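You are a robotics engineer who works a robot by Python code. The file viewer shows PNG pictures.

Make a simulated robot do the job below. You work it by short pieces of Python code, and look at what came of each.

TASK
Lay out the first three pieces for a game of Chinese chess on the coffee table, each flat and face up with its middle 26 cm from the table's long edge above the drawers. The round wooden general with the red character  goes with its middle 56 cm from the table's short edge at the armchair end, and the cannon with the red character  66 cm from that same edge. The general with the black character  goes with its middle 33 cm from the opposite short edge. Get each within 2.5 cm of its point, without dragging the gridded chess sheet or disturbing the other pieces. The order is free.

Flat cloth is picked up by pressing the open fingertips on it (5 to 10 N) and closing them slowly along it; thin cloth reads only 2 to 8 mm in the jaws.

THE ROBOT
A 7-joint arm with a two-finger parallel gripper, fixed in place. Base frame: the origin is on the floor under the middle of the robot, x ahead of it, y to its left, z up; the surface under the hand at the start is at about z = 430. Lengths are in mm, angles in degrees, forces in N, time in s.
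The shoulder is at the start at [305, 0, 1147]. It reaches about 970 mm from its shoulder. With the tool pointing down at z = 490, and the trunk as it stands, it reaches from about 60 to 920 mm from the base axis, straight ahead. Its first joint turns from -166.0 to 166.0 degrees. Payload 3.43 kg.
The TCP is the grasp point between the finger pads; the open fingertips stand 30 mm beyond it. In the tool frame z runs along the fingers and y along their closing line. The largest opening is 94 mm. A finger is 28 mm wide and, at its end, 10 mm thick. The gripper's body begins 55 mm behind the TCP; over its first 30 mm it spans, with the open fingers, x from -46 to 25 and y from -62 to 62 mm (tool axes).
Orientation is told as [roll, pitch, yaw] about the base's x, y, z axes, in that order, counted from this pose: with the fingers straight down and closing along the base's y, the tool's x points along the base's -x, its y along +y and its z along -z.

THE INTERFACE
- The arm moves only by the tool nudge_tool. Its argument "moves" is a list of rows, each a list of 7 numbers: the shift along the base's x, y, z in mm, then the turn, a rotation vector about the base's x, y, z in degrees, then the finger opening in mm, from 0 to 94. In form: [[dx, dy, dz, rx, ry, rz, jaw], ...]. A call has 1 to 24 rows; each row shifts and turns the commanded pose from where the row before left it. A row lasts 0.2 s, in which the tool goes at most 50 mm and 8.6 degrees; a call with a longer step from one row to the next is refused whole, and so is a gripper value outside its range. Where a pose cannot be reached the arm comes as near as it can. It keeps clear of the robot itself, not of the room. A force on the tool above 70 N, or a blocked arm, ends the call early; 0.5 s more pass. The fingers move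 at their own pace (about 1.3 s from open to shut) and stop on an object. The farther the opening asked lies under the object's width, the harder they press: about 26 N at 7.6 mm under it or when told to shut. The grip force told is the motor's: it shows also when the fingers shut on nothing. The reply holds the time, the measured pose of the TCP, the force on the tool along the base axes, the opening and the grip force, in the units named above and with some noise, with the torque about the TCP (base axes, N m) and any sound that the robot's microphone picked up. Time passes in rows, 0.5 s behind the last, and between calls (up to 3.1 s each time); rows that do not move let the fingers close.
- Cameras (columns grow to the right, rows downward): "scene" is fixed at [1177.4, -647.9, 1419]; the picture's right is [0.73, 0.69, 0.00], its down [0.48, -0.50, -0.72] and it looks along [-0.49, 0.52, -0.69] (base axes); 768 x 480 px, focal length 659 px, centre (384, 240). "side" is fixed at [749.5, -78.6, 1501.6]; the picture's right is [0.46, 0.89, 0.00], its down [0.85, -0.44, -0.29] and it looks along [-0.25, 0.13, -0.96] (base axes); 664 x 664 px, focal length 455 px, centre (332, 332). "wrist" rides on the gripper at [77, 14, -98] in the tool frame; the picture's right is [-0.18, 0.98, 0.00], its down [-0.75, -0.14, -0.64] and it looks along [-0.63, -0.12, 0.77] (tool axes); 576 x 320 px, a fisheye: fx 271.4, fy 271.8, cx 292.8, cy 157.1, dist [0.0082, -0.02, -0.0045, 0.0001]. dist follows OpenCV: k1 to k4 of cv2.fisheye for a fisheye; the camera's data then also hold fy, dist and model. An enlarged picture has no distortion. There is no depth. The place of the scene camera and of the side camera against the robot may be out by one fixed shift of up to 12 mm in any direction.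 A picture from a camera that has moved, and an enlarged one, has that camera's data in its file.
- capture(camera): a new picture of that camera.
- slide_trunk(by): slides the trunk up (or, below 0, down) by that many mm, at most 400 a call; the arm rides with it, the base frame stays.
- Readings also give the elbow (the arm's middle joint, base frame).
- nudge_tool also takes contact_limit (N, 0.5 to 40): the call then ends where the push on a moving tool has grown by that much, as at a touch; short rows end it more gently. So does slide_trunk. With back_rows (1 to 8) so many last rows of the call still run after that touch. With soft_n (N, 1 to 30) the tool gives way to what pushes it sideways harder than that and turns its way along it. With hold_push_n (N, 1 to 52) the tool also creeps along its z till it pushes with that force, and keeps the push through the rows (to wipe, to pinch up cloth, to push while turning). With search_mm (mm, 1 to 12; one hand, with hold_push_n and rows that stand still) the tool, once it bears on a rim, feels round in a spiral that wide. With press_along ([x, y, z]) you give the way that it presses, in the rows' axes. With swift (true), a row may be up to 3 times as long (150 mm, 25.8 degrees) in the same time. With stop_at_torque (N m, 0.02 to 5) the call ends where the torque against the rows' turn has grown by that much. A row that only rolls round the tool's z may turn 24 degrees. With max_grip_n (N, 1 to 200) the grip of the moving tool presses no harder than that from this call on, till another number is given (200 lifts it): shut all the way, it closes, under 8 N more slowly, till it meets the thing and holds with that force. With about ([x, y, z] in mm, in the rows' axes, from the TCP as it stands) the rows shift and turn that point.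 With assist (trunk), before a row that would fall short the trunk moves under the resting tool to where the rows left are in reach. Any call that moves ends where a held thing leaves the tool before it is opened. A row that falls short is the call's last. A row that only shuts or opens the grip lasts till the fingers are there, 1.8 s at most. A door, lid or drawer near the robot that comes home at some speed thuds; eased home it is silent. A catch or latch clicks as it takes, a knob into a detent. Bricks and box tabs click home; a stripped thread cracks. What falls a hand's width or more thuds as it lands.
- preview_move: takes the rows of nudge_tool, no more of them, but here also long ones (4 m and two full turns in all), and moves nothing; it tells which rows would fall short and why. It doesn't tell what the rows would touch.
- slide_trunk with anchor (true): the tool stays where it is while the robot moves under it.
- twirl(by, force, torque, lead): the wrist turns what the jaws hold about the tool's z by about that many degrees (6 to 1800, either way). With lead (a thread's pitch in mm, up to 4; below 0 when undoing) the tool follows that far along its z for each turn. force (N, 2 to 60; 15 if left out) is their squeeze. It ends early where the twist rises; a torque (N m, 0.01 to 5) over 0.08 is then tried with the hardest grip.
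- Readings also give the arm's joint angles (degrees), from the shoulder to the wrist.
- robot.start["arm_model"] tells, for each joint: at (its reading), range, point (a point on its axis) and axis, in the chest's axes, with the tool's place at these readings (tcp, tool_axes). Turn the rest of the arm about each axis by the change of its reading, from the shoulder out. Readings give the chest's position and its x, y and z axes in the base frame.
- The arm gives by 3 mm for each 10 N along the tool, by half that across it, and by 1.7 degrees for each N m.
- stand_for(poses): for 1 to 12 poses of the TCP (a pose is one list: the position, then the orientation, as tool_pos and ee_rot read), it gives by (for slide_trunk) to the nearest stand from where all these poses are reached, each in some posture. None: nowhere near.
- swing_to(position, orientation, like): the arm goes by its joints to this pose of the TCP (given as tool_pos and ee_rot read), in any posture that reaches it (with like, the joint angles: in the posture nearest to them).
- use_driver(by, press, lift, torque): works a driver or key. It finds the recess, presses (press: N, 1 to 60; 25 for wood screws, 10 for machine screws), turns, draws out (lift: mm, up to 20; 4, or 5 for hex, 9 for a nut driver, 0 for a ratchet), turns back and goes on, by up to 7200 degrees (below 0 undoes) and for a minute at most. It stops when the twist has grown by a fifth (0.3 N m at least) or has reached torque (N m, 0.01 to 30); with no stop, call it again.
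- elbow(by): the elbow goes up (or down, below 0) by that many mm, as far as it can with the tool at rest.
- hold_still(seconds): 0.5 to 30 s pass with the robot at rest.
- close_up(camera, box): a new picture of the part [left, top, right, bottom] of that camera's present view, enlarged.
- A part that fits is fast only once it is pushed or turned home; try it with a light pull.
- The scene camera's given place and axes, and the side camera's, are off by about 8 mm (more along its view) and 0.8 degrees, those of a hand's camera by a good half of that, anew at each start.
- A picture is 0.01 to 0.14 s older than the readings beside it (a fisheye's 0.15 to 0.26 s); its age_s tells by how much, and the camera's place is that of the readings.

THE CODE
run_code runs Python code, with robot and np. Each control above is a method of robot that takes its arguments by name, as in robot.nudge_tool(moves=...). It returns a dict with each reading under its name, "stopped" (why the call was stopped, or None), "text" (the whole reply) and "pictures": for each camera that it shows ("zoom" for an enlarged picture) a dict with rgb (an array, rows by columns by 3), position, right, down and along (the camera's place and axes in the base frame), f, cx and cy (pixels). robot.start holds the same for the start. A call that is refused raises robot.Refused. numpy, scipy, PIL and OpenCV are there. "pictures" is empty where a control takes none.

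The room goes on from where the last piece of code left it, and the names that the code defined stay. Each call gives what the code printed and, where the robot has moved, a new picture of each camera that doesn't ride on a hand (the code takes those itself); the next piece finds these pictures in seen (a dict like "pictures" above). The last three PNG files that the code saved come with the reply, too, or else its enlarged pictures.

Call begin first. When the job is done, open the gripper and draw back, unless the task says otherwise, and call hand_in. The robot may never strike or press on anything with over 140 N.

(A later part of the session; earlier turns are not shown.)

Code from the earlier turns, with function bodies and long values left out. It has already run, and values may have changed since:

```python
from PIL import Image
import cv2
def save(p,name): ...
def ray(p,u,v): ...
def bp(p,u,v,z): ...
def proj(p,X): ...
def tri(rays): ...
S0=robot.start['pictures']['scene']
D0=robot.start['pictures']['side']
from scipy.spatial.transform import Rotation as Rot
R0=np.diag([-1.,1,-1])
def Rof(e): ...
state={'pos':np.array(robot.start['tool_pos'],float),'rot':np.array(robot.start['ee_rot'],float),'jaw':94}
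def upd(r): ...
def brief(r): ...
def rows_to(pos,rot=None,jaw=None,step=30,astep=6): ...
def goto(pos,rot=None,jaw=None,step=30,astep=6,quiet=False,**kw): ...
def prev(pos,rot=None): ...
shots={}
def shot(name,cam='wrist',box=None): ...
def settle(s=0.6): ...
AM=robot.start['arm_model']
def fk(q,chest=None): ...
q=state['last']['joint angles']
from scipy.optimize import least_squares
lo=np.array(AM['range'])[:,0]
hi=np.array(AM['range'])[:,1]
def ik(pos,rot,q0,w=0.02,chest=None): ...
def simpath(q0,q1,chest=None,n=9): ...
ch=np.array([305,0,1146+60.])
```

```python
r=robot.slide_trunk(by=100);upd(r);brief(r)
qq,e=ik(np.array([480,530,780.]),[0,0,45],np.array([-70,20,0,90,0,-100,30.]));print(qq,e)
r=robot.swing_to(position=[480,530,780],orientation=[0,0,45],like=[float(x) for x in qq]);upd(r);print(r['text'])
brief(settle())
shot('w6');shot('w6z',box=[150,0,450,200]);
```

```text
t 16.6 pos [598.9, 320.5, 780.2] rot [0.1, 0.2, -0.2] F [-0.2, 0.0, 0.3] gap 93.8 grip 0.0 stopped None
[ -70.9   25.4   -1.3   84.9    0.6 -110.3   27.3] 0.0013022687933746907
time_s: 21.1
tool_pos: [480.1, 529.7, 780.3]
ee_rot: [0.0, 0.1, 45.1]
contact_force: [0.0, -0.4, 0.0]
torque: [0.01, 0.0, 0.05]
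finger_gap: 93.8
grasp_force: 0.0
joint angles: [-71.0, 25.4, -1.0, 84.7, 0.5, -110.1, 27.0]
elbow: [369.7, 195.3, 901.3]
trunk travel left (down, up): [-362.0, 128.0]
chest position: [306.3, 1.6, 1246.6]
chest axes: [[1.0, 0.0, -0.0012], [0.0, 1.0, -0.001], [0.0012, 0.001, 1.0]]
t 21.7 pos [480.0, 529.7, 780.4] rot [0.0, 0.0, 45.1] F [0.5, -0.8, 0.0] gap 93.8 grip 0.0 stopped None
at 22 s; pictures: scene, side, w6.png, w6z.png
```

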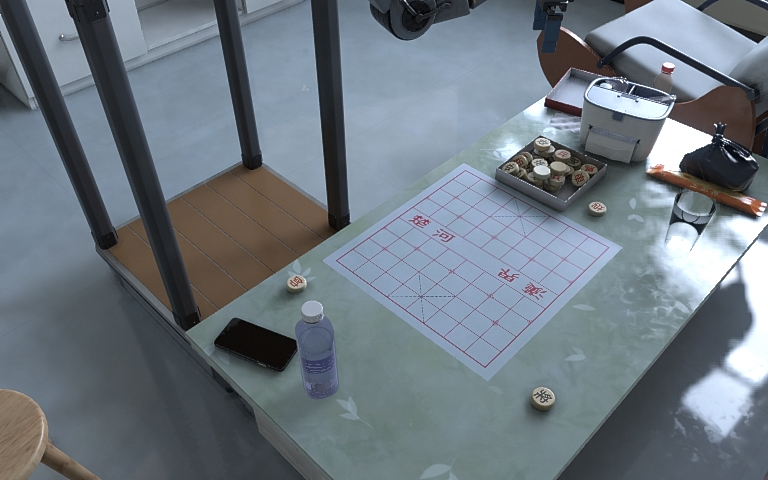

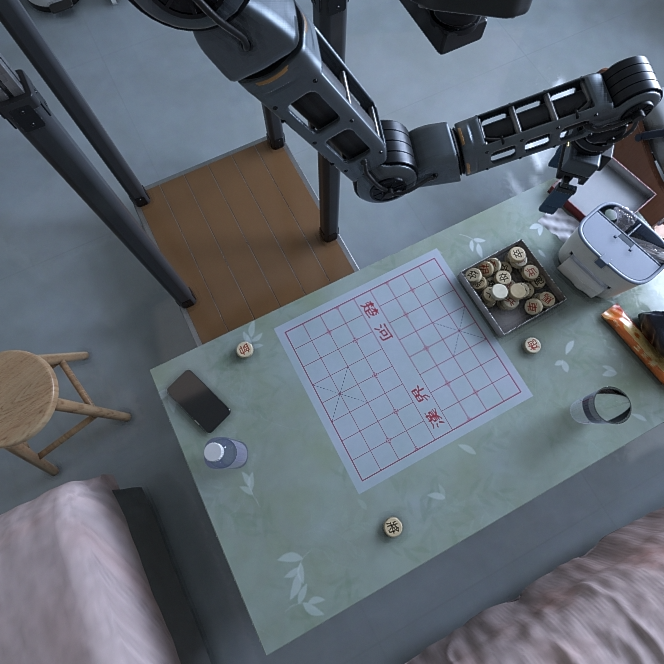

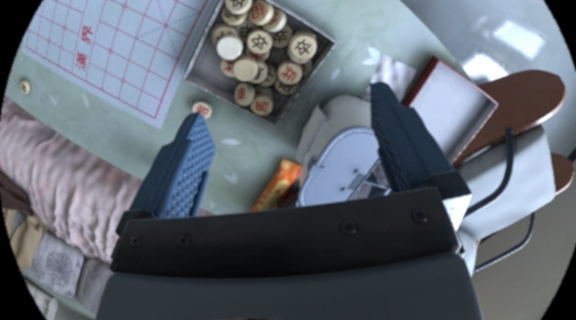

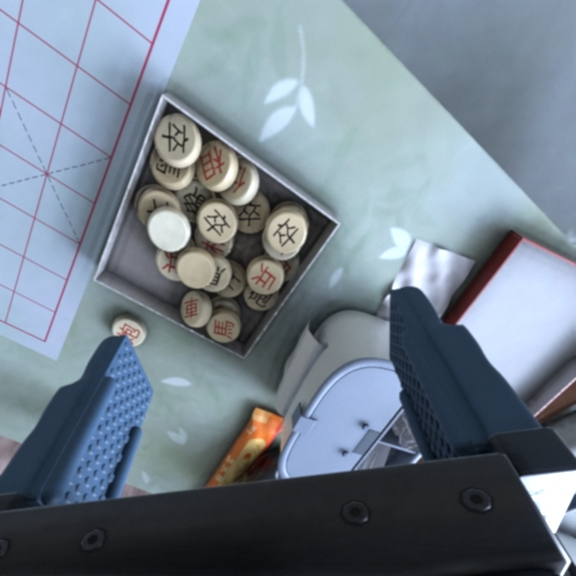

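```python
for P,rot in [([680,560,780],[0,0,45]),([680,600,790],[10,-10,45]),([700,620,800],[0,-15,50]),([470,690,790],[0,0,60])]:
    print(P,rot);prev(P,rot)
r=robot.close_up(camera='wrist',box=[400,40,576,240]); save(r['pictures']['zoom'],'z3.png')
```

```text
[680, 560, 780] [0, 0, 45]
every row is in reach
[680, 600, 790] [10, -10, 45]
every row is in reach
[700, 620, 800] [0, -15, 50]
every row is in reach
[470, 690, 790] [0, 0, 60]
would fall short: row 1 (row 1: the arm would meet the robot's body; short by 29.0 mm and 3.0 degrees; the last pose is in reach with the trunk moved by -100.0 mm; with assist the robot looks for a place from which the rows are in reach)
at 22 s; pictures: scene, side, z3.png
```

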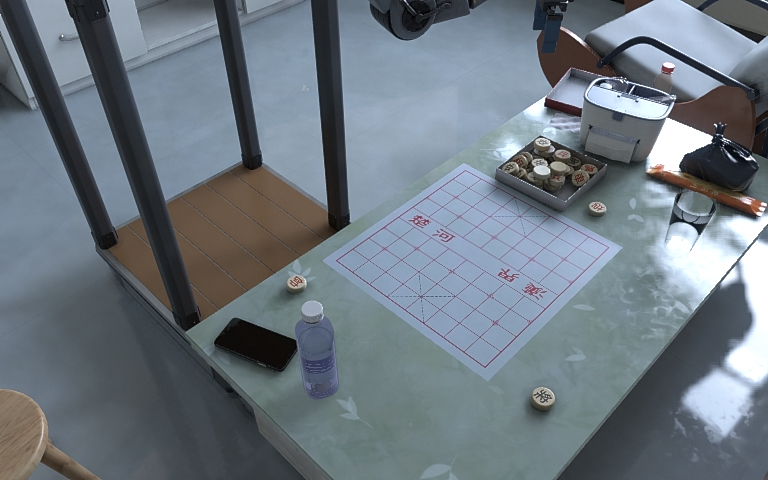

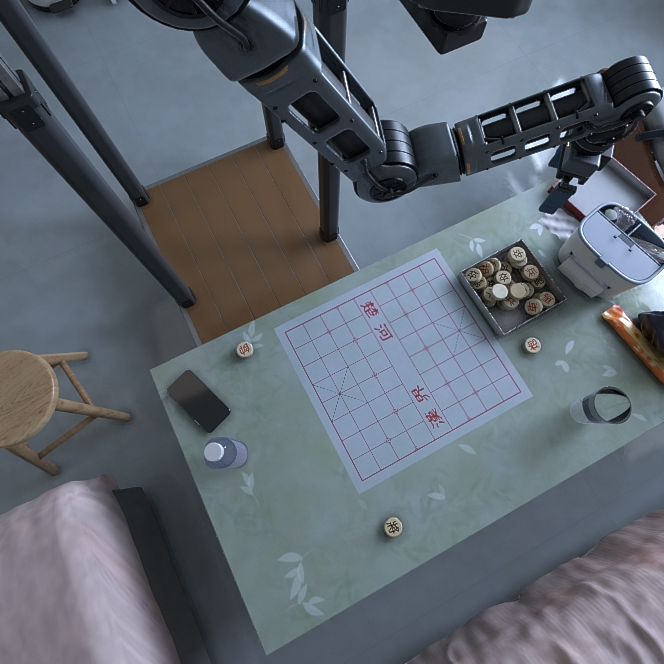

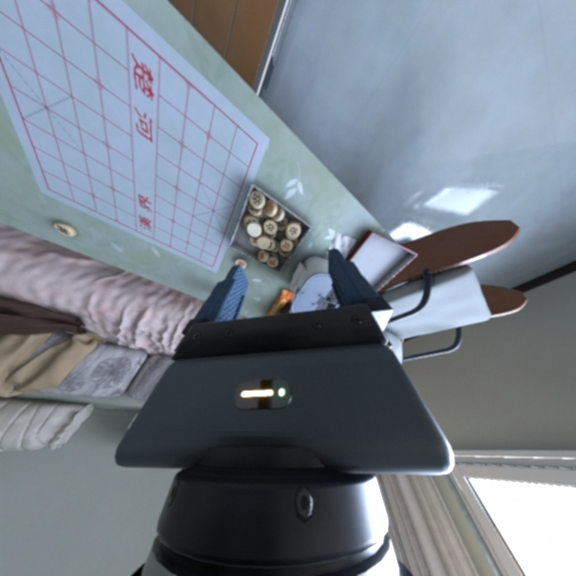

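```python
goto([740,600,800],[0,-15,50]);brief(settle());print(state['last']['joint angles'])
shot('w7');shot('w7z',box=[200,0,460,200]);
shot('s1','scene',box=[640,80,768,200]);
```

```text
t 24.7 pos [737.9, 601.1, 799.1] rot [0.0, -14.8, 50.2] F [0.1, -0.7, 0.3] gap 93.8 grip 0.1 stopped None
t 25.3 pos [738.0, 601.1, 799.4] rot [-0.2, -14.8, 50.3] F [-0.1, 1.1, 0.0] gap 93.8 grip 0.0 stopped None
[-53.9, 48.6, -1.5, 46.2, -0.2, -80.1, 5.0]
at 25 s; pictures: scene, side, w7.png, w7z.png, s1.png
```

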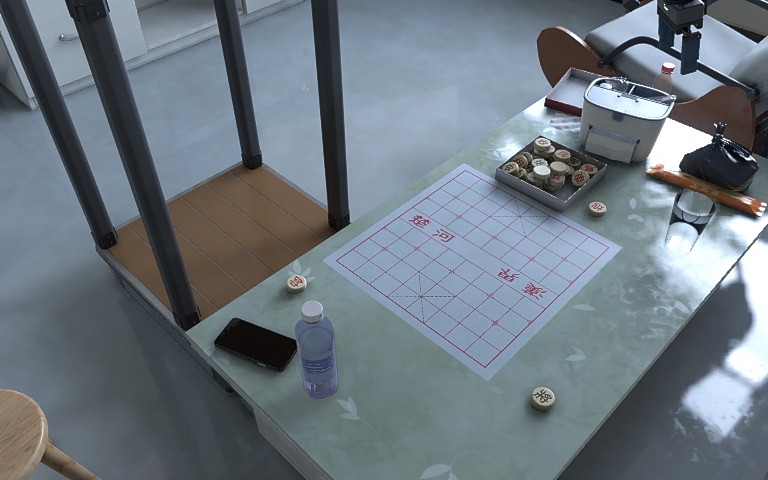

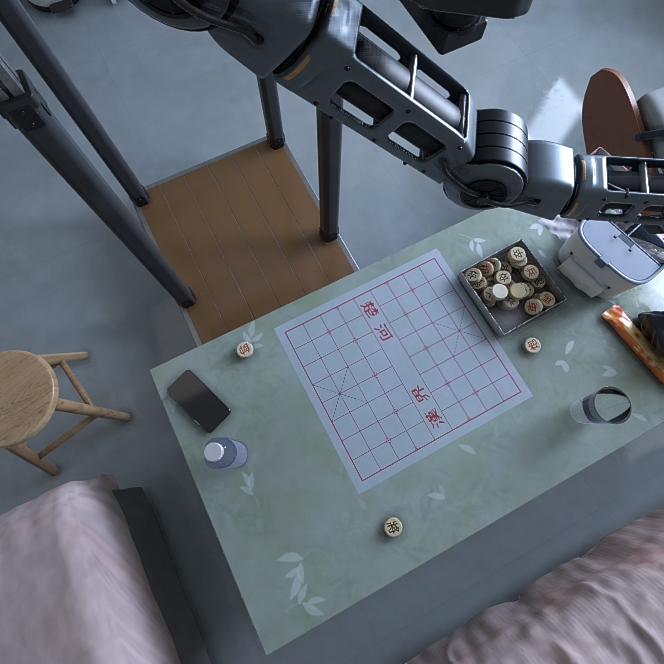

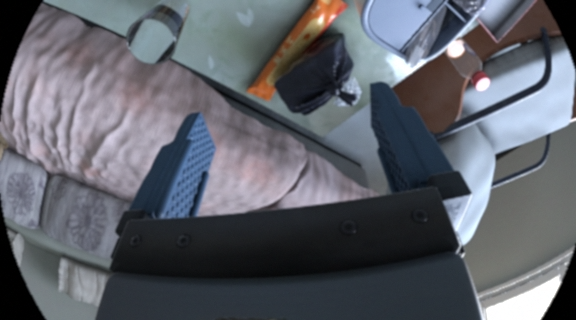

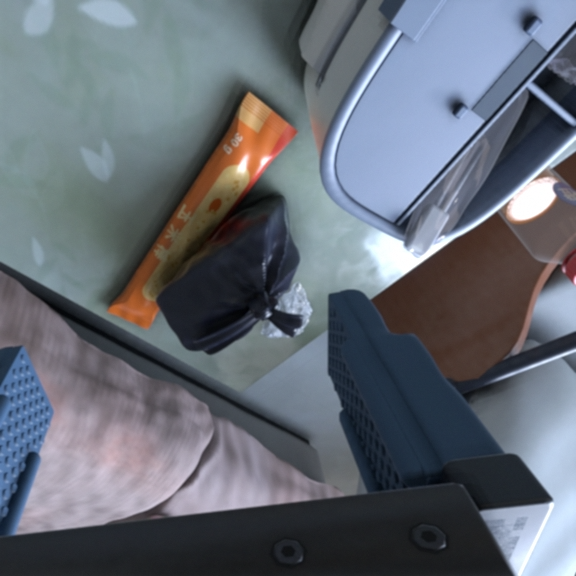

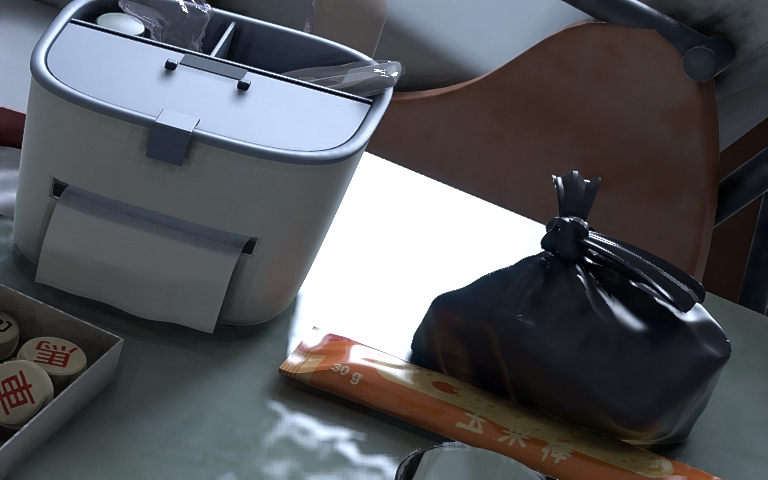

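```python
shot('sS','scene',box=[310,155,640,390]);shot('dS','side',box=[265,235,545,505]);
shots['S0']=S0;shots['D0']=D0
def rect(p,x0,x1,y0,y1,z=430,res=1.0):
    xs=np.arange(x0,x1,res);ys=np.arange(y0,y1,res)
    Y,X=np.meshgrid(ys,xs)
    uv=proj(p,np.stack([X.ravel(),Y.ravel(),np.full(X.size,z)],1)).reshape(*X.shape,2).astype(np.float32)
    return cv2.remap(np.asarray(p['rgb']).astype(np.uint8),uv[...,0],uv[...,1],cv2.INTER_LINEAR)
for n,pts in [('w0z',[(273,302),(389,523)]),('w1z',[(276,364)]),('w4z',[(221,407),(212,221)]),('w5z',[(373,385),(303,199)]),('w6z',[(47,173),(45,341)]),('w3z',[(169,219)]),('w2z',[(268,448)]),('w7z',[(239,393),(371,299),(0,262)])]:
    for a in pts: print(n,a,bp(shots[n],*a,430))
for n,a,m,b in [('w4z',(212,221),'w0z',(389,523)),('w5z',(303,199),'w6z',(47,173)),('w3z',(169,219),'w2z',(268,448))]:
    print(tri([ray(shots[n],*a),ray(shots[m],*b)]))
```

```text
w0z (273, 302) [409.9 -39.3 430. ]
w0z (389, 523) [604.1   9.3 430. ]
w1z (276, 364) [411.  -40.4 430. ]
w4z (221, 407) [803.  -33.6 430. ]
w4z (212, 221) [608.1  11.8 430. ]
w5z (373, 385) [802.3 396.  430. ]
w5z (303, 199) [605.4 346.2 430. ]
w6z (47, 173) [604.7 349.4 430. ]
w6z (45, 341) [800.1 398.7 430. ]
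w3z (169, 219) [ 347.6 -364.7  430. ]
w2z (268, 448) [ 345.4 -364.4  430. ]
w7z (239, 393) [1019.1  957.1  430. ]
w7z (371, 299) [793.7 959.3 430. ]
w7z (0, 262) [1017.2  590.1  430. ]
(array([609.9,   9.8, 423.2]), [0.6828083541893918, 0.6828083541893808])
(array([607.8, 346.7, 421.7]), [0.4633706239656203, 0.4633706239657136])
(array([ 346.5, -364.9,  429.6]), [1.0740206031218655, 1.0740206031218322])
at 25 s; pictures: sS.png, dS.png
```

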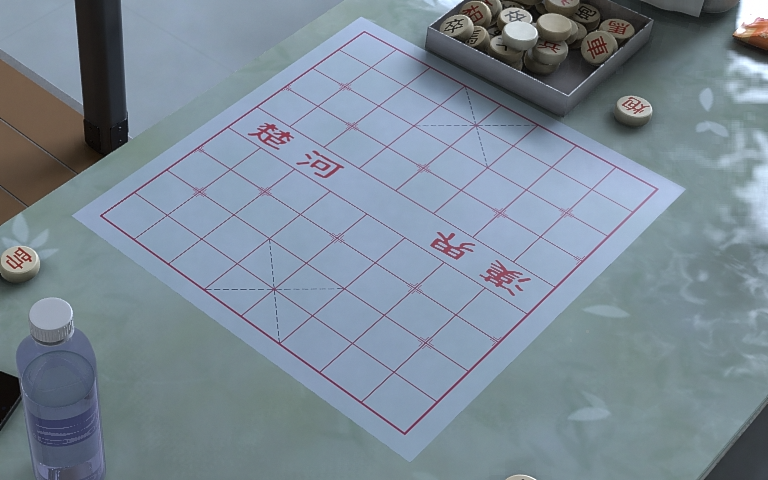

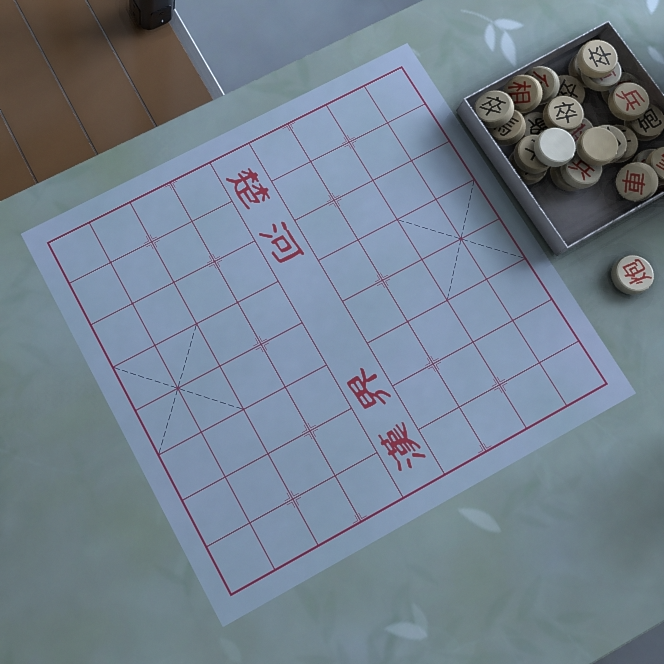

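```python
from scipy.ndimage import map_coordinates, gaussian_filter
def redmap(p):
    a=np.asarray(p['rgb']).astype(float)
    l=np.log(a+5); m=l[...,0]-l[...,1]
    return gaussian_filter(m,0.6)
def corr(p,d,kind):
    # d: 3 shift, 3 rotvec(deg); in the camera's own axes
    q=dict(p);Rc=np.stack([p['right'],p['down'],p['along']],1).astype(float)
    q['position']=np.array(p['position'])+Rc@d[:3]
    Rn=Rc@Rot.from_rotvec(d[3:],degrees=True).as_matrix()
    q['right'],q['down'],q['along']=Rn.T
    return q
def kind(n): return 'w' if n[0]=='w' else ('s' if n[0] in 'sS' else 'd')
def unpack(x): return x[:6],{'w':x[6:12],'s':x[12:18],'d':x[18:24]}
def gridpt(g,i,j):
    c,s=np.cos(np.radians(g[2])),np.sin(np.radians(g[2]));a=(np.asarray(i)-4)*g[3];b=(np.asarray(j)-4.5)*g[4]
    return np.stack([g[0]+c*a-s*b,g[1]+s*a+c*b,np.zeros_like(a+b)+g[5]],-1)
man=[('sS',0,0,(101,216)),('sS',0,9,(363,31)),('sS',8,9,(657,189)),('sS',8,0,(405,434)),('sS',4,1,(274,289)),('sS',4,8,(476,125)),
('dS',0,0,(48,243)),('dS',0,9,(402,66)),('dS',8,9,(607,383)),('dS',8,0,(231,595)),('dS',4,1,(178,388)),('dS',4,8,(461,239)),
('w0z',0,0,(273,302)),('w0z',4,1,(389,523)),('w1z',0,0,(276,364)),('w4z',8,0,(221,407)),('w4z',4,1,(212,221)),('w5z',8,9,(373,385)),('w5z',4,8,(303,199)),('w6z',4,8,(47,173)),('w6z',8,9,(45,341))]
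sig=np.r_[[3]*3,[.35]*3,[8]*3,[.7]*3,[8]*3,[.7]*3]
def res0(x):
    g,c=unpack(x);o=[]
    for n,i,j,uv in man: o+=list(proj(corr(shots[n],c[kind(n)],0),gridpt(g,i,j))[0]-uv)
    return np.r_[o,x[6:]/sig]
x0=np.r_[606,179,0,49,48.4,428,np.zeros(18)]
s=least_squares(res0,x0);x=s.x
np.set_printoptions(precision=2,suppress=True)
print(x,s.fun)
use=['sS','dS','w0z','w1z','w4z','w5z','w6z','w0','w2','w3','w4','w5','w6']
RM={n:redmap(shots[n]) for n in use}
def detect(x,rng=5):
    g,c=unpack(x);obs=[]
    for n in use:
        p=corr(shots[n],c[kind(n)],0);m=RM[n];H,W=m.shape
        items=[(i,j+.5,0) for i in range(9) for j in range(9) if j!=4]+[(i+.5,j,1) for i in range(8) for j in range(10)]
        for i,j,ax in items:
            t=np.linspace(-rng,rng,41)/49;sv=np.linspace(-.2,.2,7)
            T,Sv=np.meshgrid(t,sv)
            P=gridpt(g,i+T,j+Sv) if ax==0 else gridpt(g,i+Sv,j+T)
            uv=proj(p,P.reshape(-1,3))
            if uv.min()<2 or uv[:,0].max()>W-3 or uv[:,1].max()>H-3: continue
            gr=map_coordinates(np.asarray(p['rgb'])[...,1].astype(float),[uv[:,1],uv[:,0]],order=1)
            if gr.min()<45 or np.median(gr)<90: continue
            pr=map_coordinates(m,[uv[:,1],uv[:,0]],order=1).reshape(T.shape).mean(0)
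            k=pr.argmax()
            if k<6 or k>34 or pr[k]-max(pr[0],pr[-1])<0.03: continue
            w=np.clip(pr-(pr[k]+max(pr[0],pr[-1]))/2,0,None);tt=(w*t).sum()/w.sum()
            Pm=gridpt(g,i+tt,j) if ax==0 else gridpt(g,i,j+tt)
            obs.append((n,ax,i if ax==0 else j,proj(p,Pm)[0]))
    return obs
def bpm(p,uv,z):
    uv=np.asarray(uv,float).reshape(-1,2)
    if p.get('model')=='fisheye':
        K=np.array([[p['f'],0,p['cx']],[0,p['fy'],p['cy']],[0,0,1.]])
        xy=cv2.fisheye.undistortPoints(uv[None],K,np.array(p['dist'],float))[0]
    else: xy=(uv-[p['cx'],p['cy']])/p['f']
    d=p['along']+xy[:,:1]*p['right']+xy[:,1:]*p['down']
    return p['position']+d*((z-p['position'][2])/d[:,2:])
for it in range(2):
    obs=detect(x)
    by={n:(np.array([o[1] for o in obs if o[0]==n]),np.array([o[2] for o in obs if o[0]==n]),np.array([o[3] for o in obs if o[0]==n])) for n in use}
    def res1(x,det=False):
        g,c=unpack(x);o=[]
        cs,sn=np.cos(np.radians(g[2])),np.sin(np.radians(g[2]))
        for n,(ax,k,uv) in by.items():
            if len(ax)<4: continue
            P=bpm(corr(shots[n],c[kind(n)],0),uv,g[5])[:,:2]-g[:2]
            a=cs*P[:,0]+sn*P[:,1];b=-sn*P[:,0]+cs*P[:,1]
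            e=np.where(ax==0,a-(k-4)*g[3],b-(k-4.5)*g[4])
            if det: print(n,len(e),e[ax==0].mean().round(2),e[ax==1].mean().round(2),e.std().round(2))
            o+=list(e/np.sqrt(len(e))*2.5)
        return np.r_[o,x[6:]/sig]
    s=least_squares(res1,x);x=s.x
print(x);res1(x,True);
```

```text
[606.84 180.7    0.56  49.51  48.07 424.56   2.78  -1.64  -0.18  -0.01
  -0.03  -0.19  -9.23   7.18  -8.01   0.46  -1.05  -0.41  -1.34  -1.87
  -5.17  -0.11  -0.02   0.18] [-0.25 -0.13  0.59 -0.34 -0.08 -0.4  -0.15  0.4   0.22  0.55 -0.42 -0.13
  0.01 -0.33 -0.62  0.24  0.38  0.69  0.2  -0.26 -0.24  0.19  0.18 -0.55
  0.64  0.71  0.73  1.02  0.5  -1.93 -0.86  0.73 -0.81  0.27 -0.57 -1.24
  0.29 -0.42  0.01 -0.02 -0.16 -0.15  0.93 -0.55 -0.06 -0.03 -0.1  -0.54
 -1.15  0.9  -1.    0.65 -1.51 -0.59 -0.17 -0.23 -0.65 -0.16 -0.03  0.26]
[605.74 182.41   0.62  49.42  47.96 426.49   4.57  -2.07  -0.81  -0.08
   0.02  -0.26  -5.73   5.18  -5.68   0.47  -1.16  -0.48  -0.76  -0.23
  -4.65   0.04   0.03   0.06]
sS 149 -0.01 0.05 0.33
dS 137 -0.0 0.01 0.17
w0z 37 -1.09 -0.33 0.42
w1z 35 0.66 -0.67 0.76
w4z 80 0.45 1.2 0.44
w5z 77 1.06 -0.09 0.66
w6z 26 0.6 0.38 0.29
w0 50 -1.81 -0.98 0.48
w2 52 -0.03 0.07 0.23
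w3 23 0.54 1.49 0.48
w4 76 -0.5 0.68 0.65
w5 80 0.4 -0.49 0.51
w6 34 -0.3 -0.43 0.31
at 25 s; pictures: none, as the robot has not moved
```

```python
G,C=unpack(x);ZT=G[5]
def cc(n): return corr(shots[n],C[kind(n)],0)
for n,pts in [('w3z',[(169,219),(575,122),(345,560)]),('w2z',[(268,448),(575,376)]),('w0z',[(0,231),(575,95)]),('w7z',[(239,393),(371,299),(0,262)]),('w6z',[(343,0),(575,244)]),('s1',[(366,151),(545,224),(767,316),(707,291)]),('S0',[(185,331),(333,480),(555,480),(767,228)]),('D0',[(150,370),(267,654),(664,440),(550,180)]),('dS',[(0,200),(425,0)])]:
    for a in pts: print(n,a,bp(cc(n),*a,ZT))
for n,a,b in [('redG',('S0',(296,282)),('D0',(245,349))),('blkG',('S0',(543,396)),('D0',(393,527))),('can',('sS',(633,106)),('dS',(634,272))),('can',('w5z',(466,308)),('dS',(634,272))),('redG',('w3z',(535,259)),('w0z',(104,335)))]:
    print(n,tri([ray(cc(a[0]),*a[1]),ray(cc(b[0]),*b[1])]))
ims=[]
for n in ['S0','D0']:
    im=rect(cc(n),300,1080,-420,1020,ZT,1.5).copy()
    for X in (347,1020): cv2.line(im,(0,int((X-300)/1.5)),(2000,int((X-300)/1.5)),(255,255,0),1)
    for Y in (-362,958): cv2.line(im,(int((Y+420)/1.5),0),(int((Y+420)/1.5),2000),(255,255,0),1)
    ims.append(im)
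Image.fromarray(np.vstack(ims)).save('z1.png')
```

```text
w3z (169, 219) [ 347.56 -362.65  426.49]
w3z (575, 122) [ 344.56 -112.96  426.49]
w3z (345, 560) [ 691.22 -366.9   426.49]
w2z (268, 448) [ 345.94 -364.44  426.49]
w2z (575, 376) [343.61 -38.95 426.49]
w0z (0, 231) [ 343.74 -179.14  426.49]
w0z (575, 95) [340.54 137.05 426.49]
w7z (239, 393) [1017.45  962.49  426.49]
w7z (371, 299) [790.32 963.31 426.49]
w7z (0, 262) [1017.15  593.15  426.49]
w6z (343, 0) [346.68 510.96 426.49]
w6z (575, 244) [345.51 845.16 426.49]
s1 (366, 151) [650.5  953.39 426.49]
s1 (545, 224) [774.92 954.43 426.49]
s1 (767, 316) [918.04 954.1  426.49]
s1 (707, 291) [880.53 954.32 426.49]
S0 (185, 331) [ 343.21 -365.62  426.49]
S0 (333, 480) [ 768.05 -368.23  426.49]
S0 (555, 480) [1018.13 -122.96  426.49]
S0 (767, 228) [1019.23  697.88  426.49]
D0 (150, 370) [ 347.58 -367.15  426.49]
D0 (267, 654) [1013.74 -364.24  426.49]
D0 (664, 440) [1046.05  632.02  426.49]
D0 (550, 180) [348.91 801.16 426.49]
dS (0, 200) [345.41 -60.37 426.49]
dS (425, 0) [347.88 462.09 426.49]
redG (array([ 407.9 , -141.34,  439.2 ]), [0.8454974143366487, 0.8454974143366097])
blkG (array([919.59, -17.97, 441.78]), [0.06911371855250666, 0.069113718552476])
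can (array([717.62, 484.42, 439.08]), [0.2525199723764271, 0.2525199723762524])
can (array([717.56, 482.85, 442.44]), [0.3323595315225327, 0.3323595315225791])
redG (array([ 406.83, -140.93,  441.81]), [0.7633101780623844, 0.7633101780622236])
at 25 s; pictures: z1.png
```

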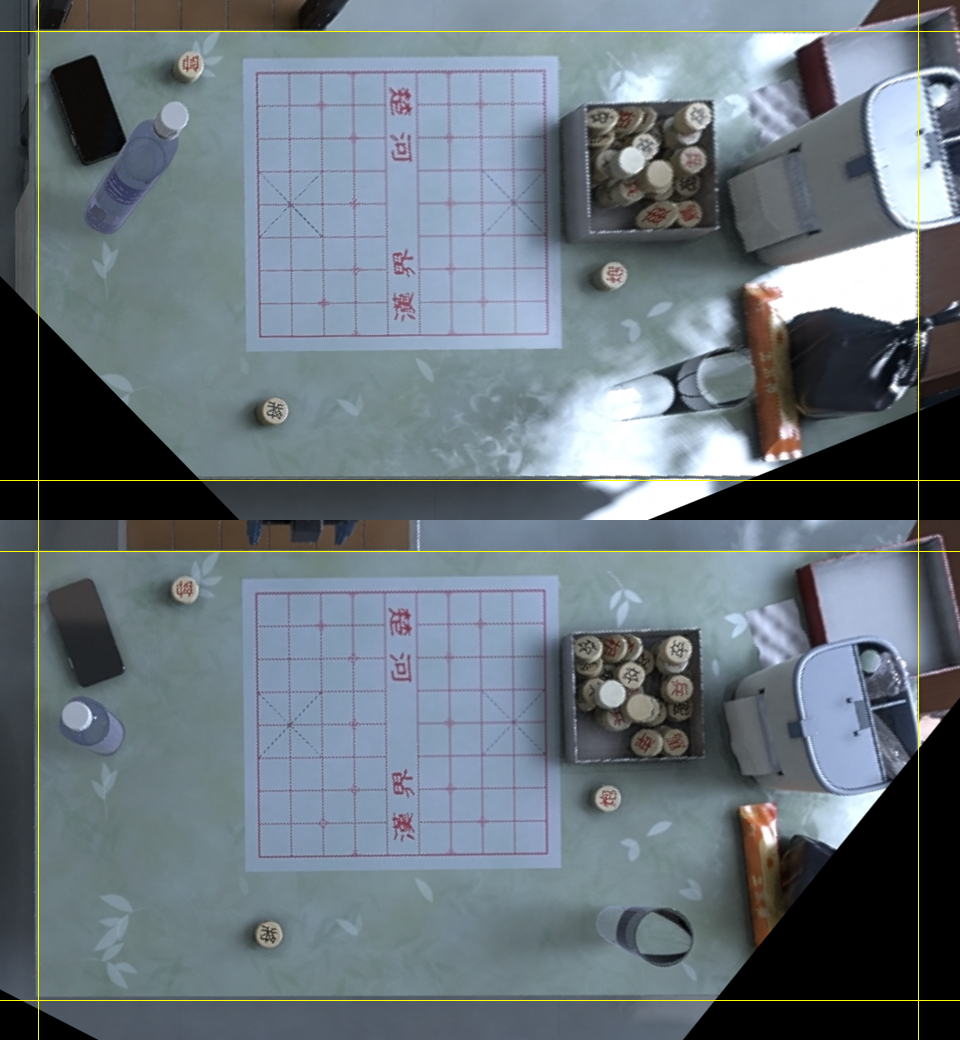

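```python
TG={'redG':np.array([606,397.]),'can':np.array([606,297.]),'blkG':np.array([606,-35.])}
# height of the pile and the box rim
for n,a,b in [('zu corner',(498,104),(455,25)),('white',(556,146),(519,32)),('top',(598,56),(545,-18)),('rim',(565,248),(567,97)),('rim2',(462,97),(427,28))]:
    print(n,tri([ray(cc('dS'),*a),ray(cc('sS'),*b)]))
prev([715,483,800],[0,0,10])
goto([715,483,800],[0,0,10],jaw=70)
r=robot.slide_trunk(by=-220);upd(r);print(r['text'])
goto([717,483,560],[0,0,0]);brief(settle())
shot('w8');shot('w8z',box=[200,0,400,140]);
```

```text
zu corner (array([497.24, 452.91, 452.13]), [1.6744817719281821, 1.6744817719281042])
white (array([569.29, 472.73, 469.42]), [0.6792094137280147, 0.6792094137281687])
top (array([510.9 , 590.04, 449.99]), [14.200734119881963, 14.200734119882151])
rim (array([665.29, 427.75, 455.77]), [0.39382234986615805, 0.3938223498659534])
rim2 (array([474.4 , 425.39, 450.71]), [0.694455193760124, 0.6944551937600207])
every row is in reach
t 27.4 pos [717.7, 479.8, 801.5] rot [0.1, -0.1, 9.6] F [-1.0, -0.1, -0.2] gap 70.2 grip 0.0 stopped None
time_s: 30.7
tool_pos: [716.9, 480.0, 582.7]
ee_rot: [0.0, -0.2, 9.7]
contact_force: [-0.9, 0.1, 0.2]
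torque: [0.01, -0.02, -0.01]
finger_gap: 70.2
grasp_force: 0.0
joint angles: [-53.8, 37.6, 7.6, 67.9, -5.0, -104.9, 36.7]
elbow: [472.3, 219.6, 732.5]
trunk travel left (down, up): [-142.0, 348.0]
chest position: [308.4, -0.0, 1026.4]
chest axes: [[1.0, 0.0, -0.0014], [0.0, 1.0, -0.001], [0.0014, 0.001, 1.0]]
t 31.6 pos [715.9, 483.2, 559.2] rot [0.1, 0.2, -0.1] F [0.2, -0.6, -0.3] gap 70.2 grip 0.0 stopped None
t 32.2 pos [716.0, 483.1, 559.1] rot [0.2, 0.2, -0.1] F [0.8, 0.6, -0.3] gap 70.2 grip 0.0 stopped None
at 32 s; pictures: scene, side, w8.png, w8z.png
```

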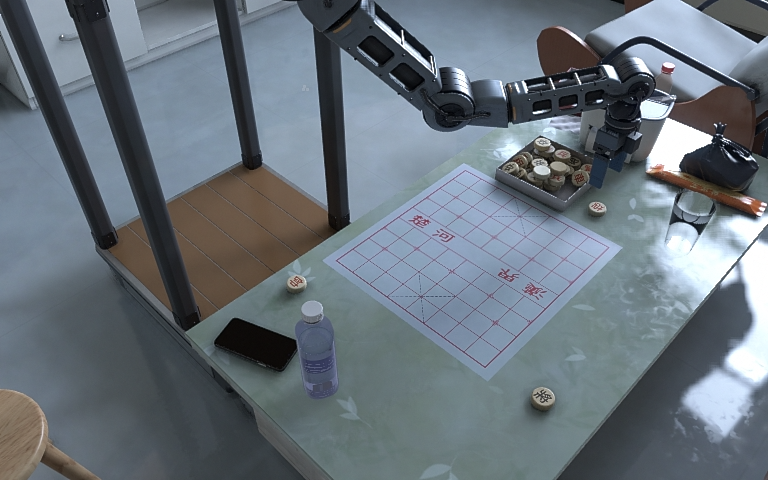

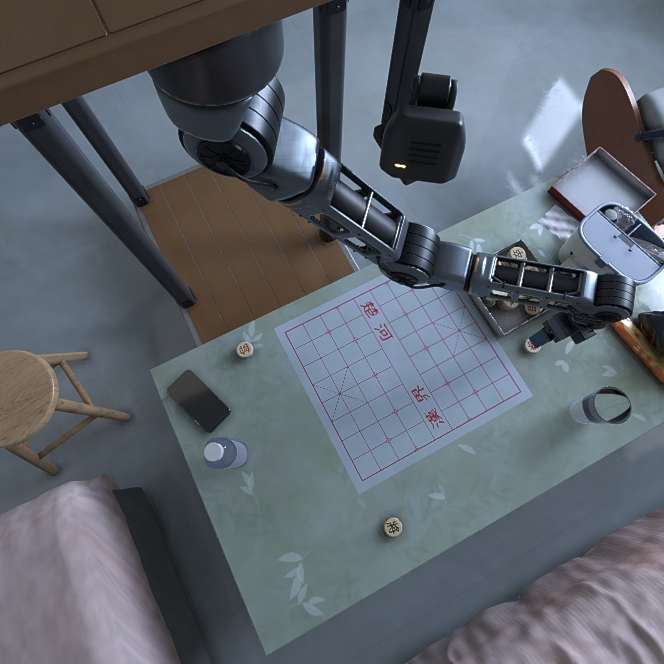

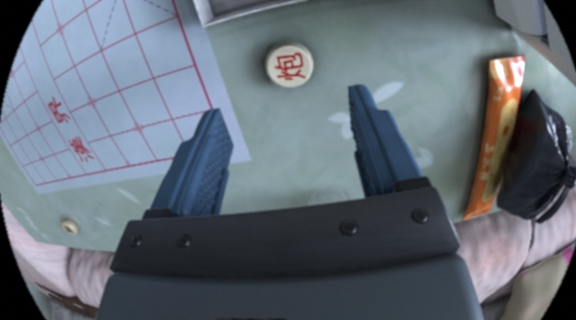

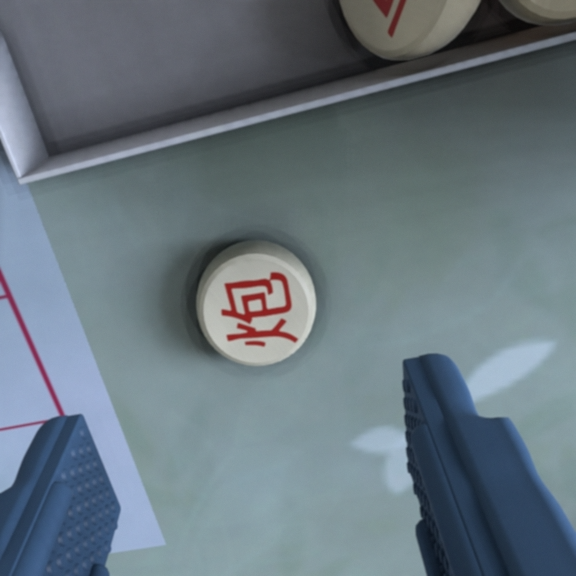

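```python
p=cc('w8z')
for a in [(258,309),(196,304),(317,304),(258,365),(256,253)]: print(a,bp(p,*a,442), bp(shots['w8z'],*a,442))
print(tri([ray(p,258,309),ray(cc('dS'),634,272),ray(cc('sS'),633,106)]))
prev([718,483,455],[0,0,0])
goto([718,483.5,490],[0,0,0],step=20);brief(settle())
shot('w9');shot('w9z',box=[200,20,400,180]);
```

```text
(258, 309) [718.26 486.26 442.  ] [719.44 481.67 442.  ]
(196, 304) [712.93 466.54 442.  ] [714.   461.92 442.  ]
(317, 304) [720.15 505.64 442.  ] [721.43 501.09 442.  ]
(258, 365) [737.68 482.53 442.  ] [738.89 477.86 442.  ]
(256, 253) [700.77 488.99 442.  ] [701.92 484.47 442.  ]
(array([718.11, 485.17, 438.86]), [1.4999065680023165, 1.0106489280917093, 0.5102301829354247])
every row is in reach
t 33.5 pos [717.3, 484.1, 487.8] rot [0.1, 0.2, -0.1] F [-0.2, 0.6, 0.0] gap 70.2 grip 0.0 stopped None
t 34.1 pos [717.0, 484.2, 487.9] rot [0.2, 0.2, -0.1] F [-0.3, 0.0, -0.1] gap 70.2 grip 0.3 stopped None
at 34 s; pictures: scene, side, w9.png, w9z.png
```

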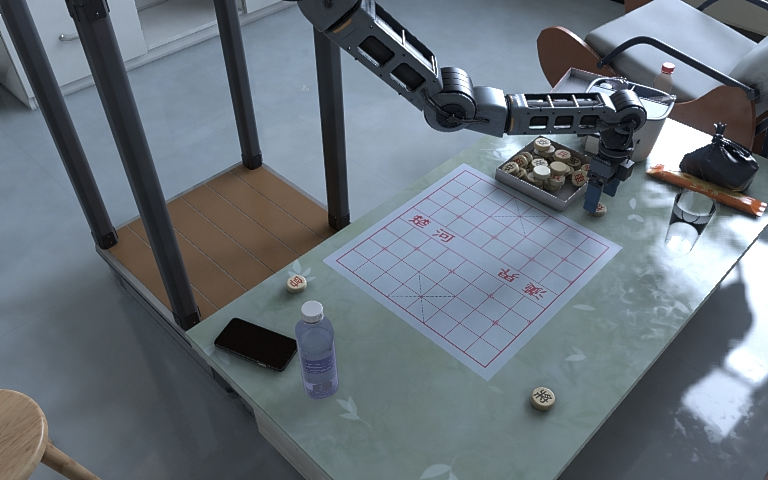

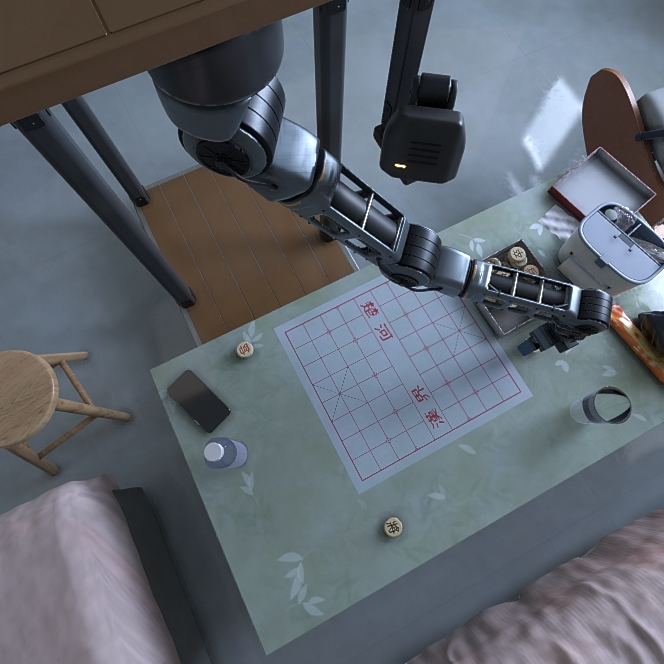

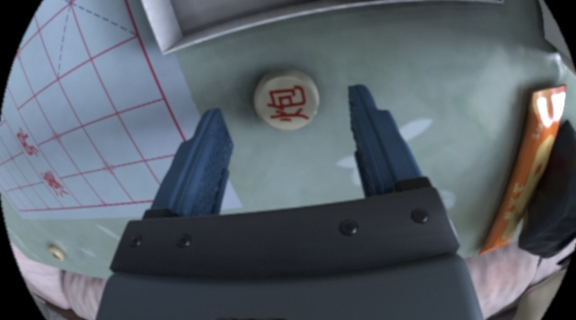

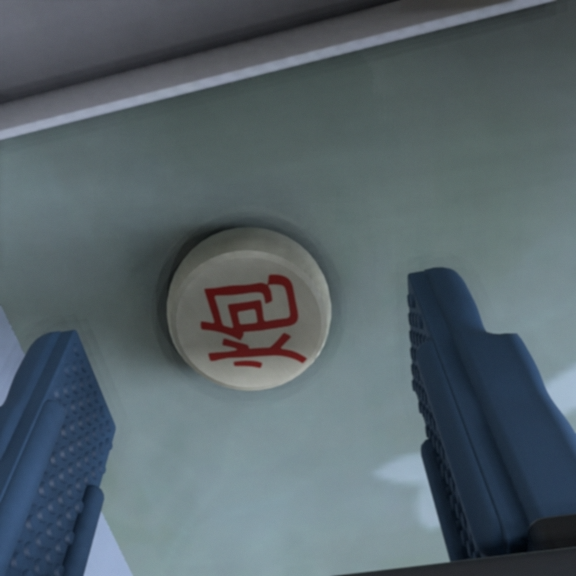

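```python
p=cc('w9z')
print('piece',bp(p,252,320,442),tri([ray(p,252,320),ray(cc('w8z'),258,309)]))
for pp in (p,shots['w9z']):
    a=bp(pp,75,331,state['pos'][2]-30);b=bp(pp,409,274,state['pos'][2]-30);print(a,b,(a+b)/2,np.linalg.norm(a-b))
goto([718,485,466],[0,0,0],step=10)
r=robot.nudge_tool(moves=[[0,0,-1.5,0,0,0,70]]*12,contact_limit=3);upd(r);print(r['text'])
brief(settle());print(state['last']['mean force'] if 'mean force' in state['last'] else state['last']['text'])
shot('w10z',box=[200,20,400,180]);
```

```text
piece [716.13 486.18 442.  ] (array([722.87, 484.94, 429.34]), [0.30693593376080736, 0.3069359337608728])
[703.52 450.51 457.9 ] [703.38 521.06 457.9 ] [703.45 485.79 457.9 ] 70.5529654856411
[704.68 445.57 457.9 ] [704.9  516.42 457.9 ] [704.79 480.99 457.9 ] 70.8495488251672
t 35.2 pos [717.6, 483.7, 466.5] rot [-0.3, -0.1, -0.1] F [0.3, -0.2, -0.2] gap 70.2 grip 0.1 stopped None
time_s: 37.1
tool_pos: [719.8, 484.6, 459.5]
ee_rot: [-0.3, -0.1, -0.1]
contact_force: [0.6, 0.2, 0.5]
torque: [0.04, 0.0, 0.01]
finger_gap: 70.2
grasp_force: 0.1
joint angles: [-53.4, 39.5, 9.2, 45.1, -6.2, -84.3, 47.0]
elbow: [479.9, 224.0, 741.3]
joints allow a turn about the tool's z of: [130.0, -230.0]
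trunk travel left (down, up): [-143.0, 347.0]
chest position: [308.4, -0.0, 1026.3]
chest axes: [[1.0, 0.0, -0.0014], [0.0, 1.0, -0.001], [0.0014, 0.001, 1.0]]
stopped in row 7: the force on the tool changed by as much as was asked; the commanded pose now lies on the row's line, as far along as the tool got
t 37.7 pos [719.6, 484.5, 459.5] rot [-0.3, -0.1, -0.1] F [0.1, 0.5, -0.1] gap 70.2 grip 0.1 stopped None
[0.48, -0.5, 0.48]
at 38 s; pictures: scene, side, w10z.png
```

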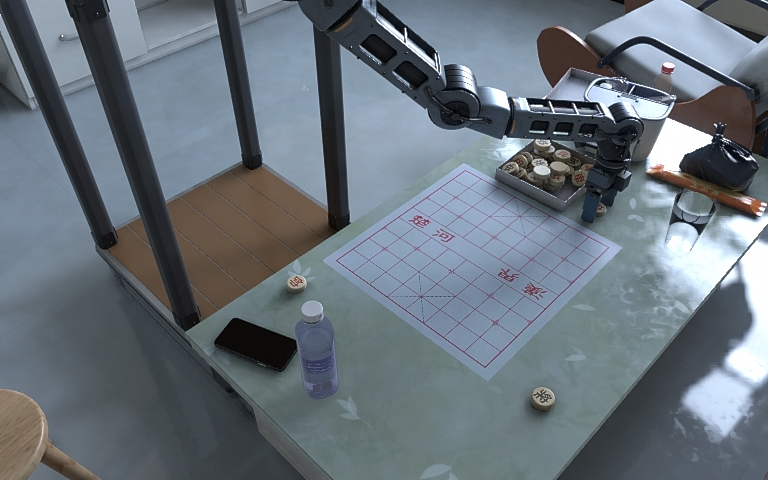

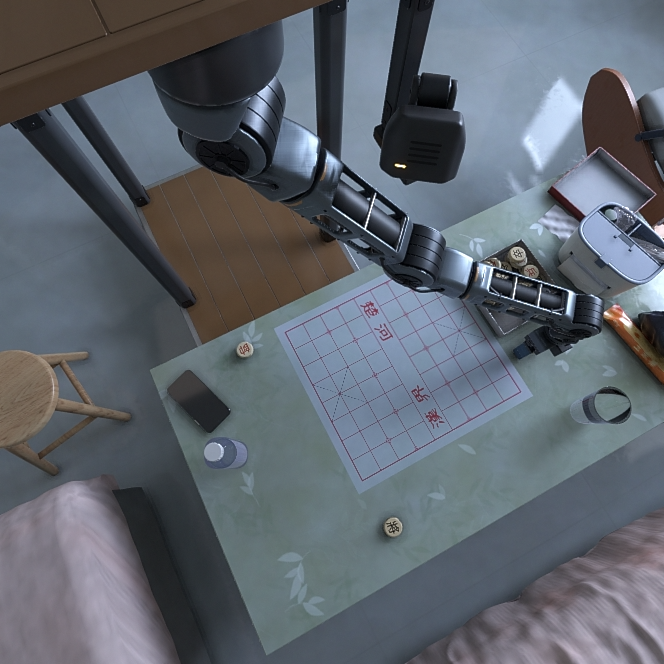

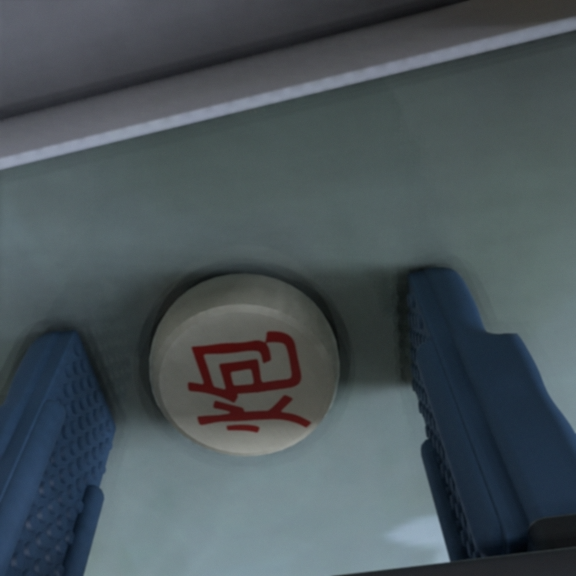

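```python
p=cc('w10z');print(bp(p,248,376,445),bp(cc('w9z'),252,320,445),bp(cc('w8z'),258,309,445))
goto([717,485,461.5],[0,0,0],jaw=50,step=5)
r=robot.nudge_tool(moves=[[0,0,0,0,0,0,25]]*4,max_grip_n=15);upd(r);state['jaw']=25;brief(r)
brief(settle())
shot('w11z',box=[200,20,400,180]);
goto(state['pos']+[0,0,20],step=7)
goto(state['pos']+[0,0,60],step=20)
shot('w12z',box=[200,20,400,180]);
```

```text
[713.8  487.07 445.  ] [714.55 486.54 445.  ] [717.15 486.51 445.  ]
t 39.0 pos [717.7, 485.7, 462.5] rot [0.0, -0.4, 0.5] F [-0.7, 0.7, 0.1] gap 49.8 grip 0.0 stopped None
t 41.0 pos [717.5, 485.4, 462.3] rot [0.0, -0.5, 0.5] F [-0.9, 0.1, -0.1] gap 39.3 grip 14.3 stopped None
t 41.6 pos [717.6, 485.4, 462.3] rot [0.0, -0.5, 0.5] F [0.3, -0.1, 0.0] gap 39.3 grip 13.9 stopped None
t 42.7 pos [718.0, 485.7, 483.1] rot [0.1, -0.5, 0.5] F [-0.2, 0.4, -0.2] gap 39.3 grip 13.9 stopped None
time_s: 44.3
tool_pos: [716.9, 484.8, 542.4]
ee_rot: [-0.2, -0.3, 0.5]
contact_force: [0.4, 0.2, 0.2]
torque: [0.01, 0.02, 0.02]
finger_gap: 24.5
grasp_force: 0.1
joint angles: [-54.4, 37.7, 8.7, 61.5, -5.8, -98.6, 46.2]
elbow: [472.1, 223.9, 731.7]
joints allow a turn about the tool's z of: [140.0, -240.0]
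trunk travel left (down, up): [-143.0, 347.0]
chest position: [308.4, 0.1, 1026.3]
chest axes: [[1.0, 0.0, -0.0014], [0.0, 1.0, -0.001], [0.0014, 0.001, 1.0]]
stopped in row 3: the held thing left the tool; the commanded pose is now the measured one
t 44.3 pos [716.9, 484.8, 542.4] rot [-0.2, -0.3, 0.5] F [0.4, 0.2, 0.2] gap 24.5 grip 0.1 stopped stopped in row 3: the held thing left the tool; the commanded pose is now the measured one
at 44 s; pictures: scene, side, w11z.png, w12z.png
```

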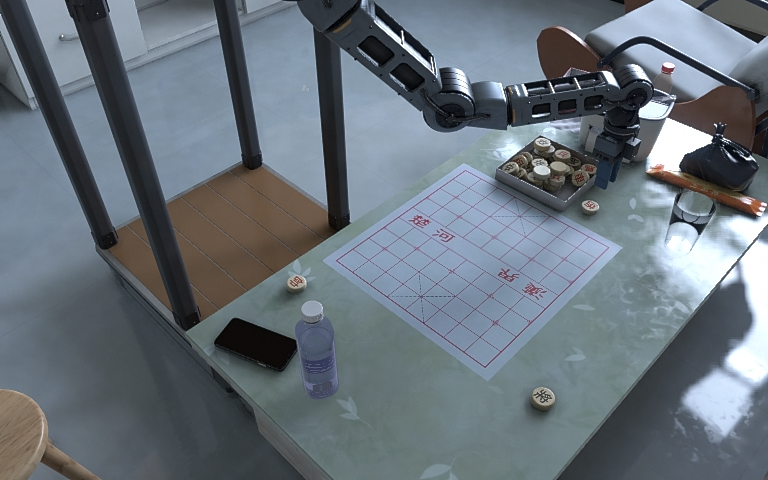

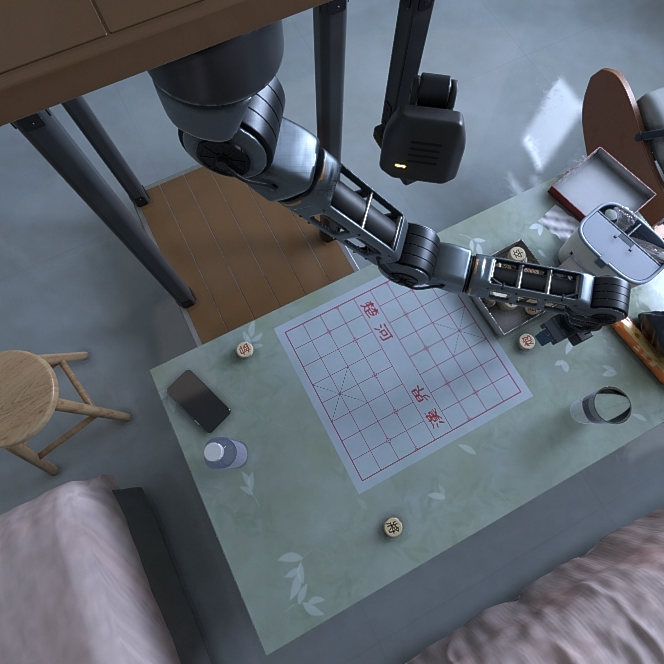

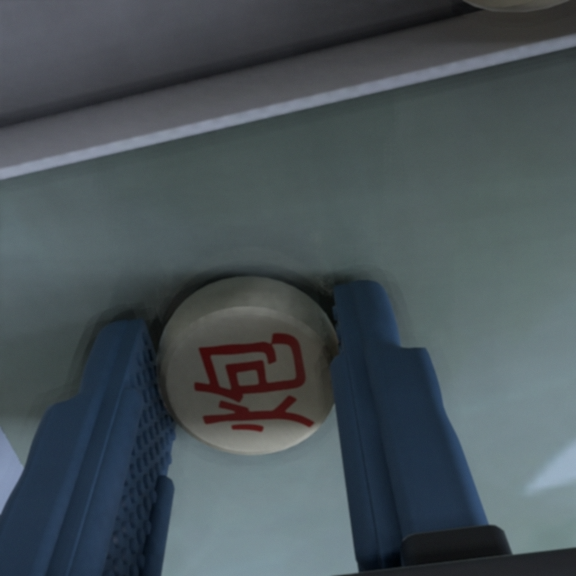

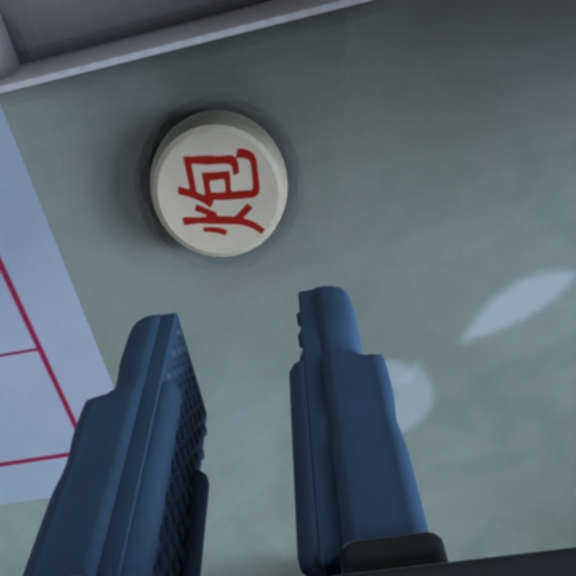

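```python
shot('s2','scene',box=[570,150,650,225]);
shot('d2','side',box=[505,305,585,375]);
shot('s3','scene',box=[520,380,570,415]);
for z in (441,445): print(bp(cc('w12z'),220,191,z),bp(cc('w11z'),251,377,z))
print(shots['w11z']['tcp'])
```

```text
[704.3  479.19 441.  ] [716.42 486.95 441.  ]
[702.99 479.7  445.  ] [713.8  487.53 445.  ]
[717.6 485.4 462.3]
at 44 s; pictures: s2.png, d2.png, s3.png
```

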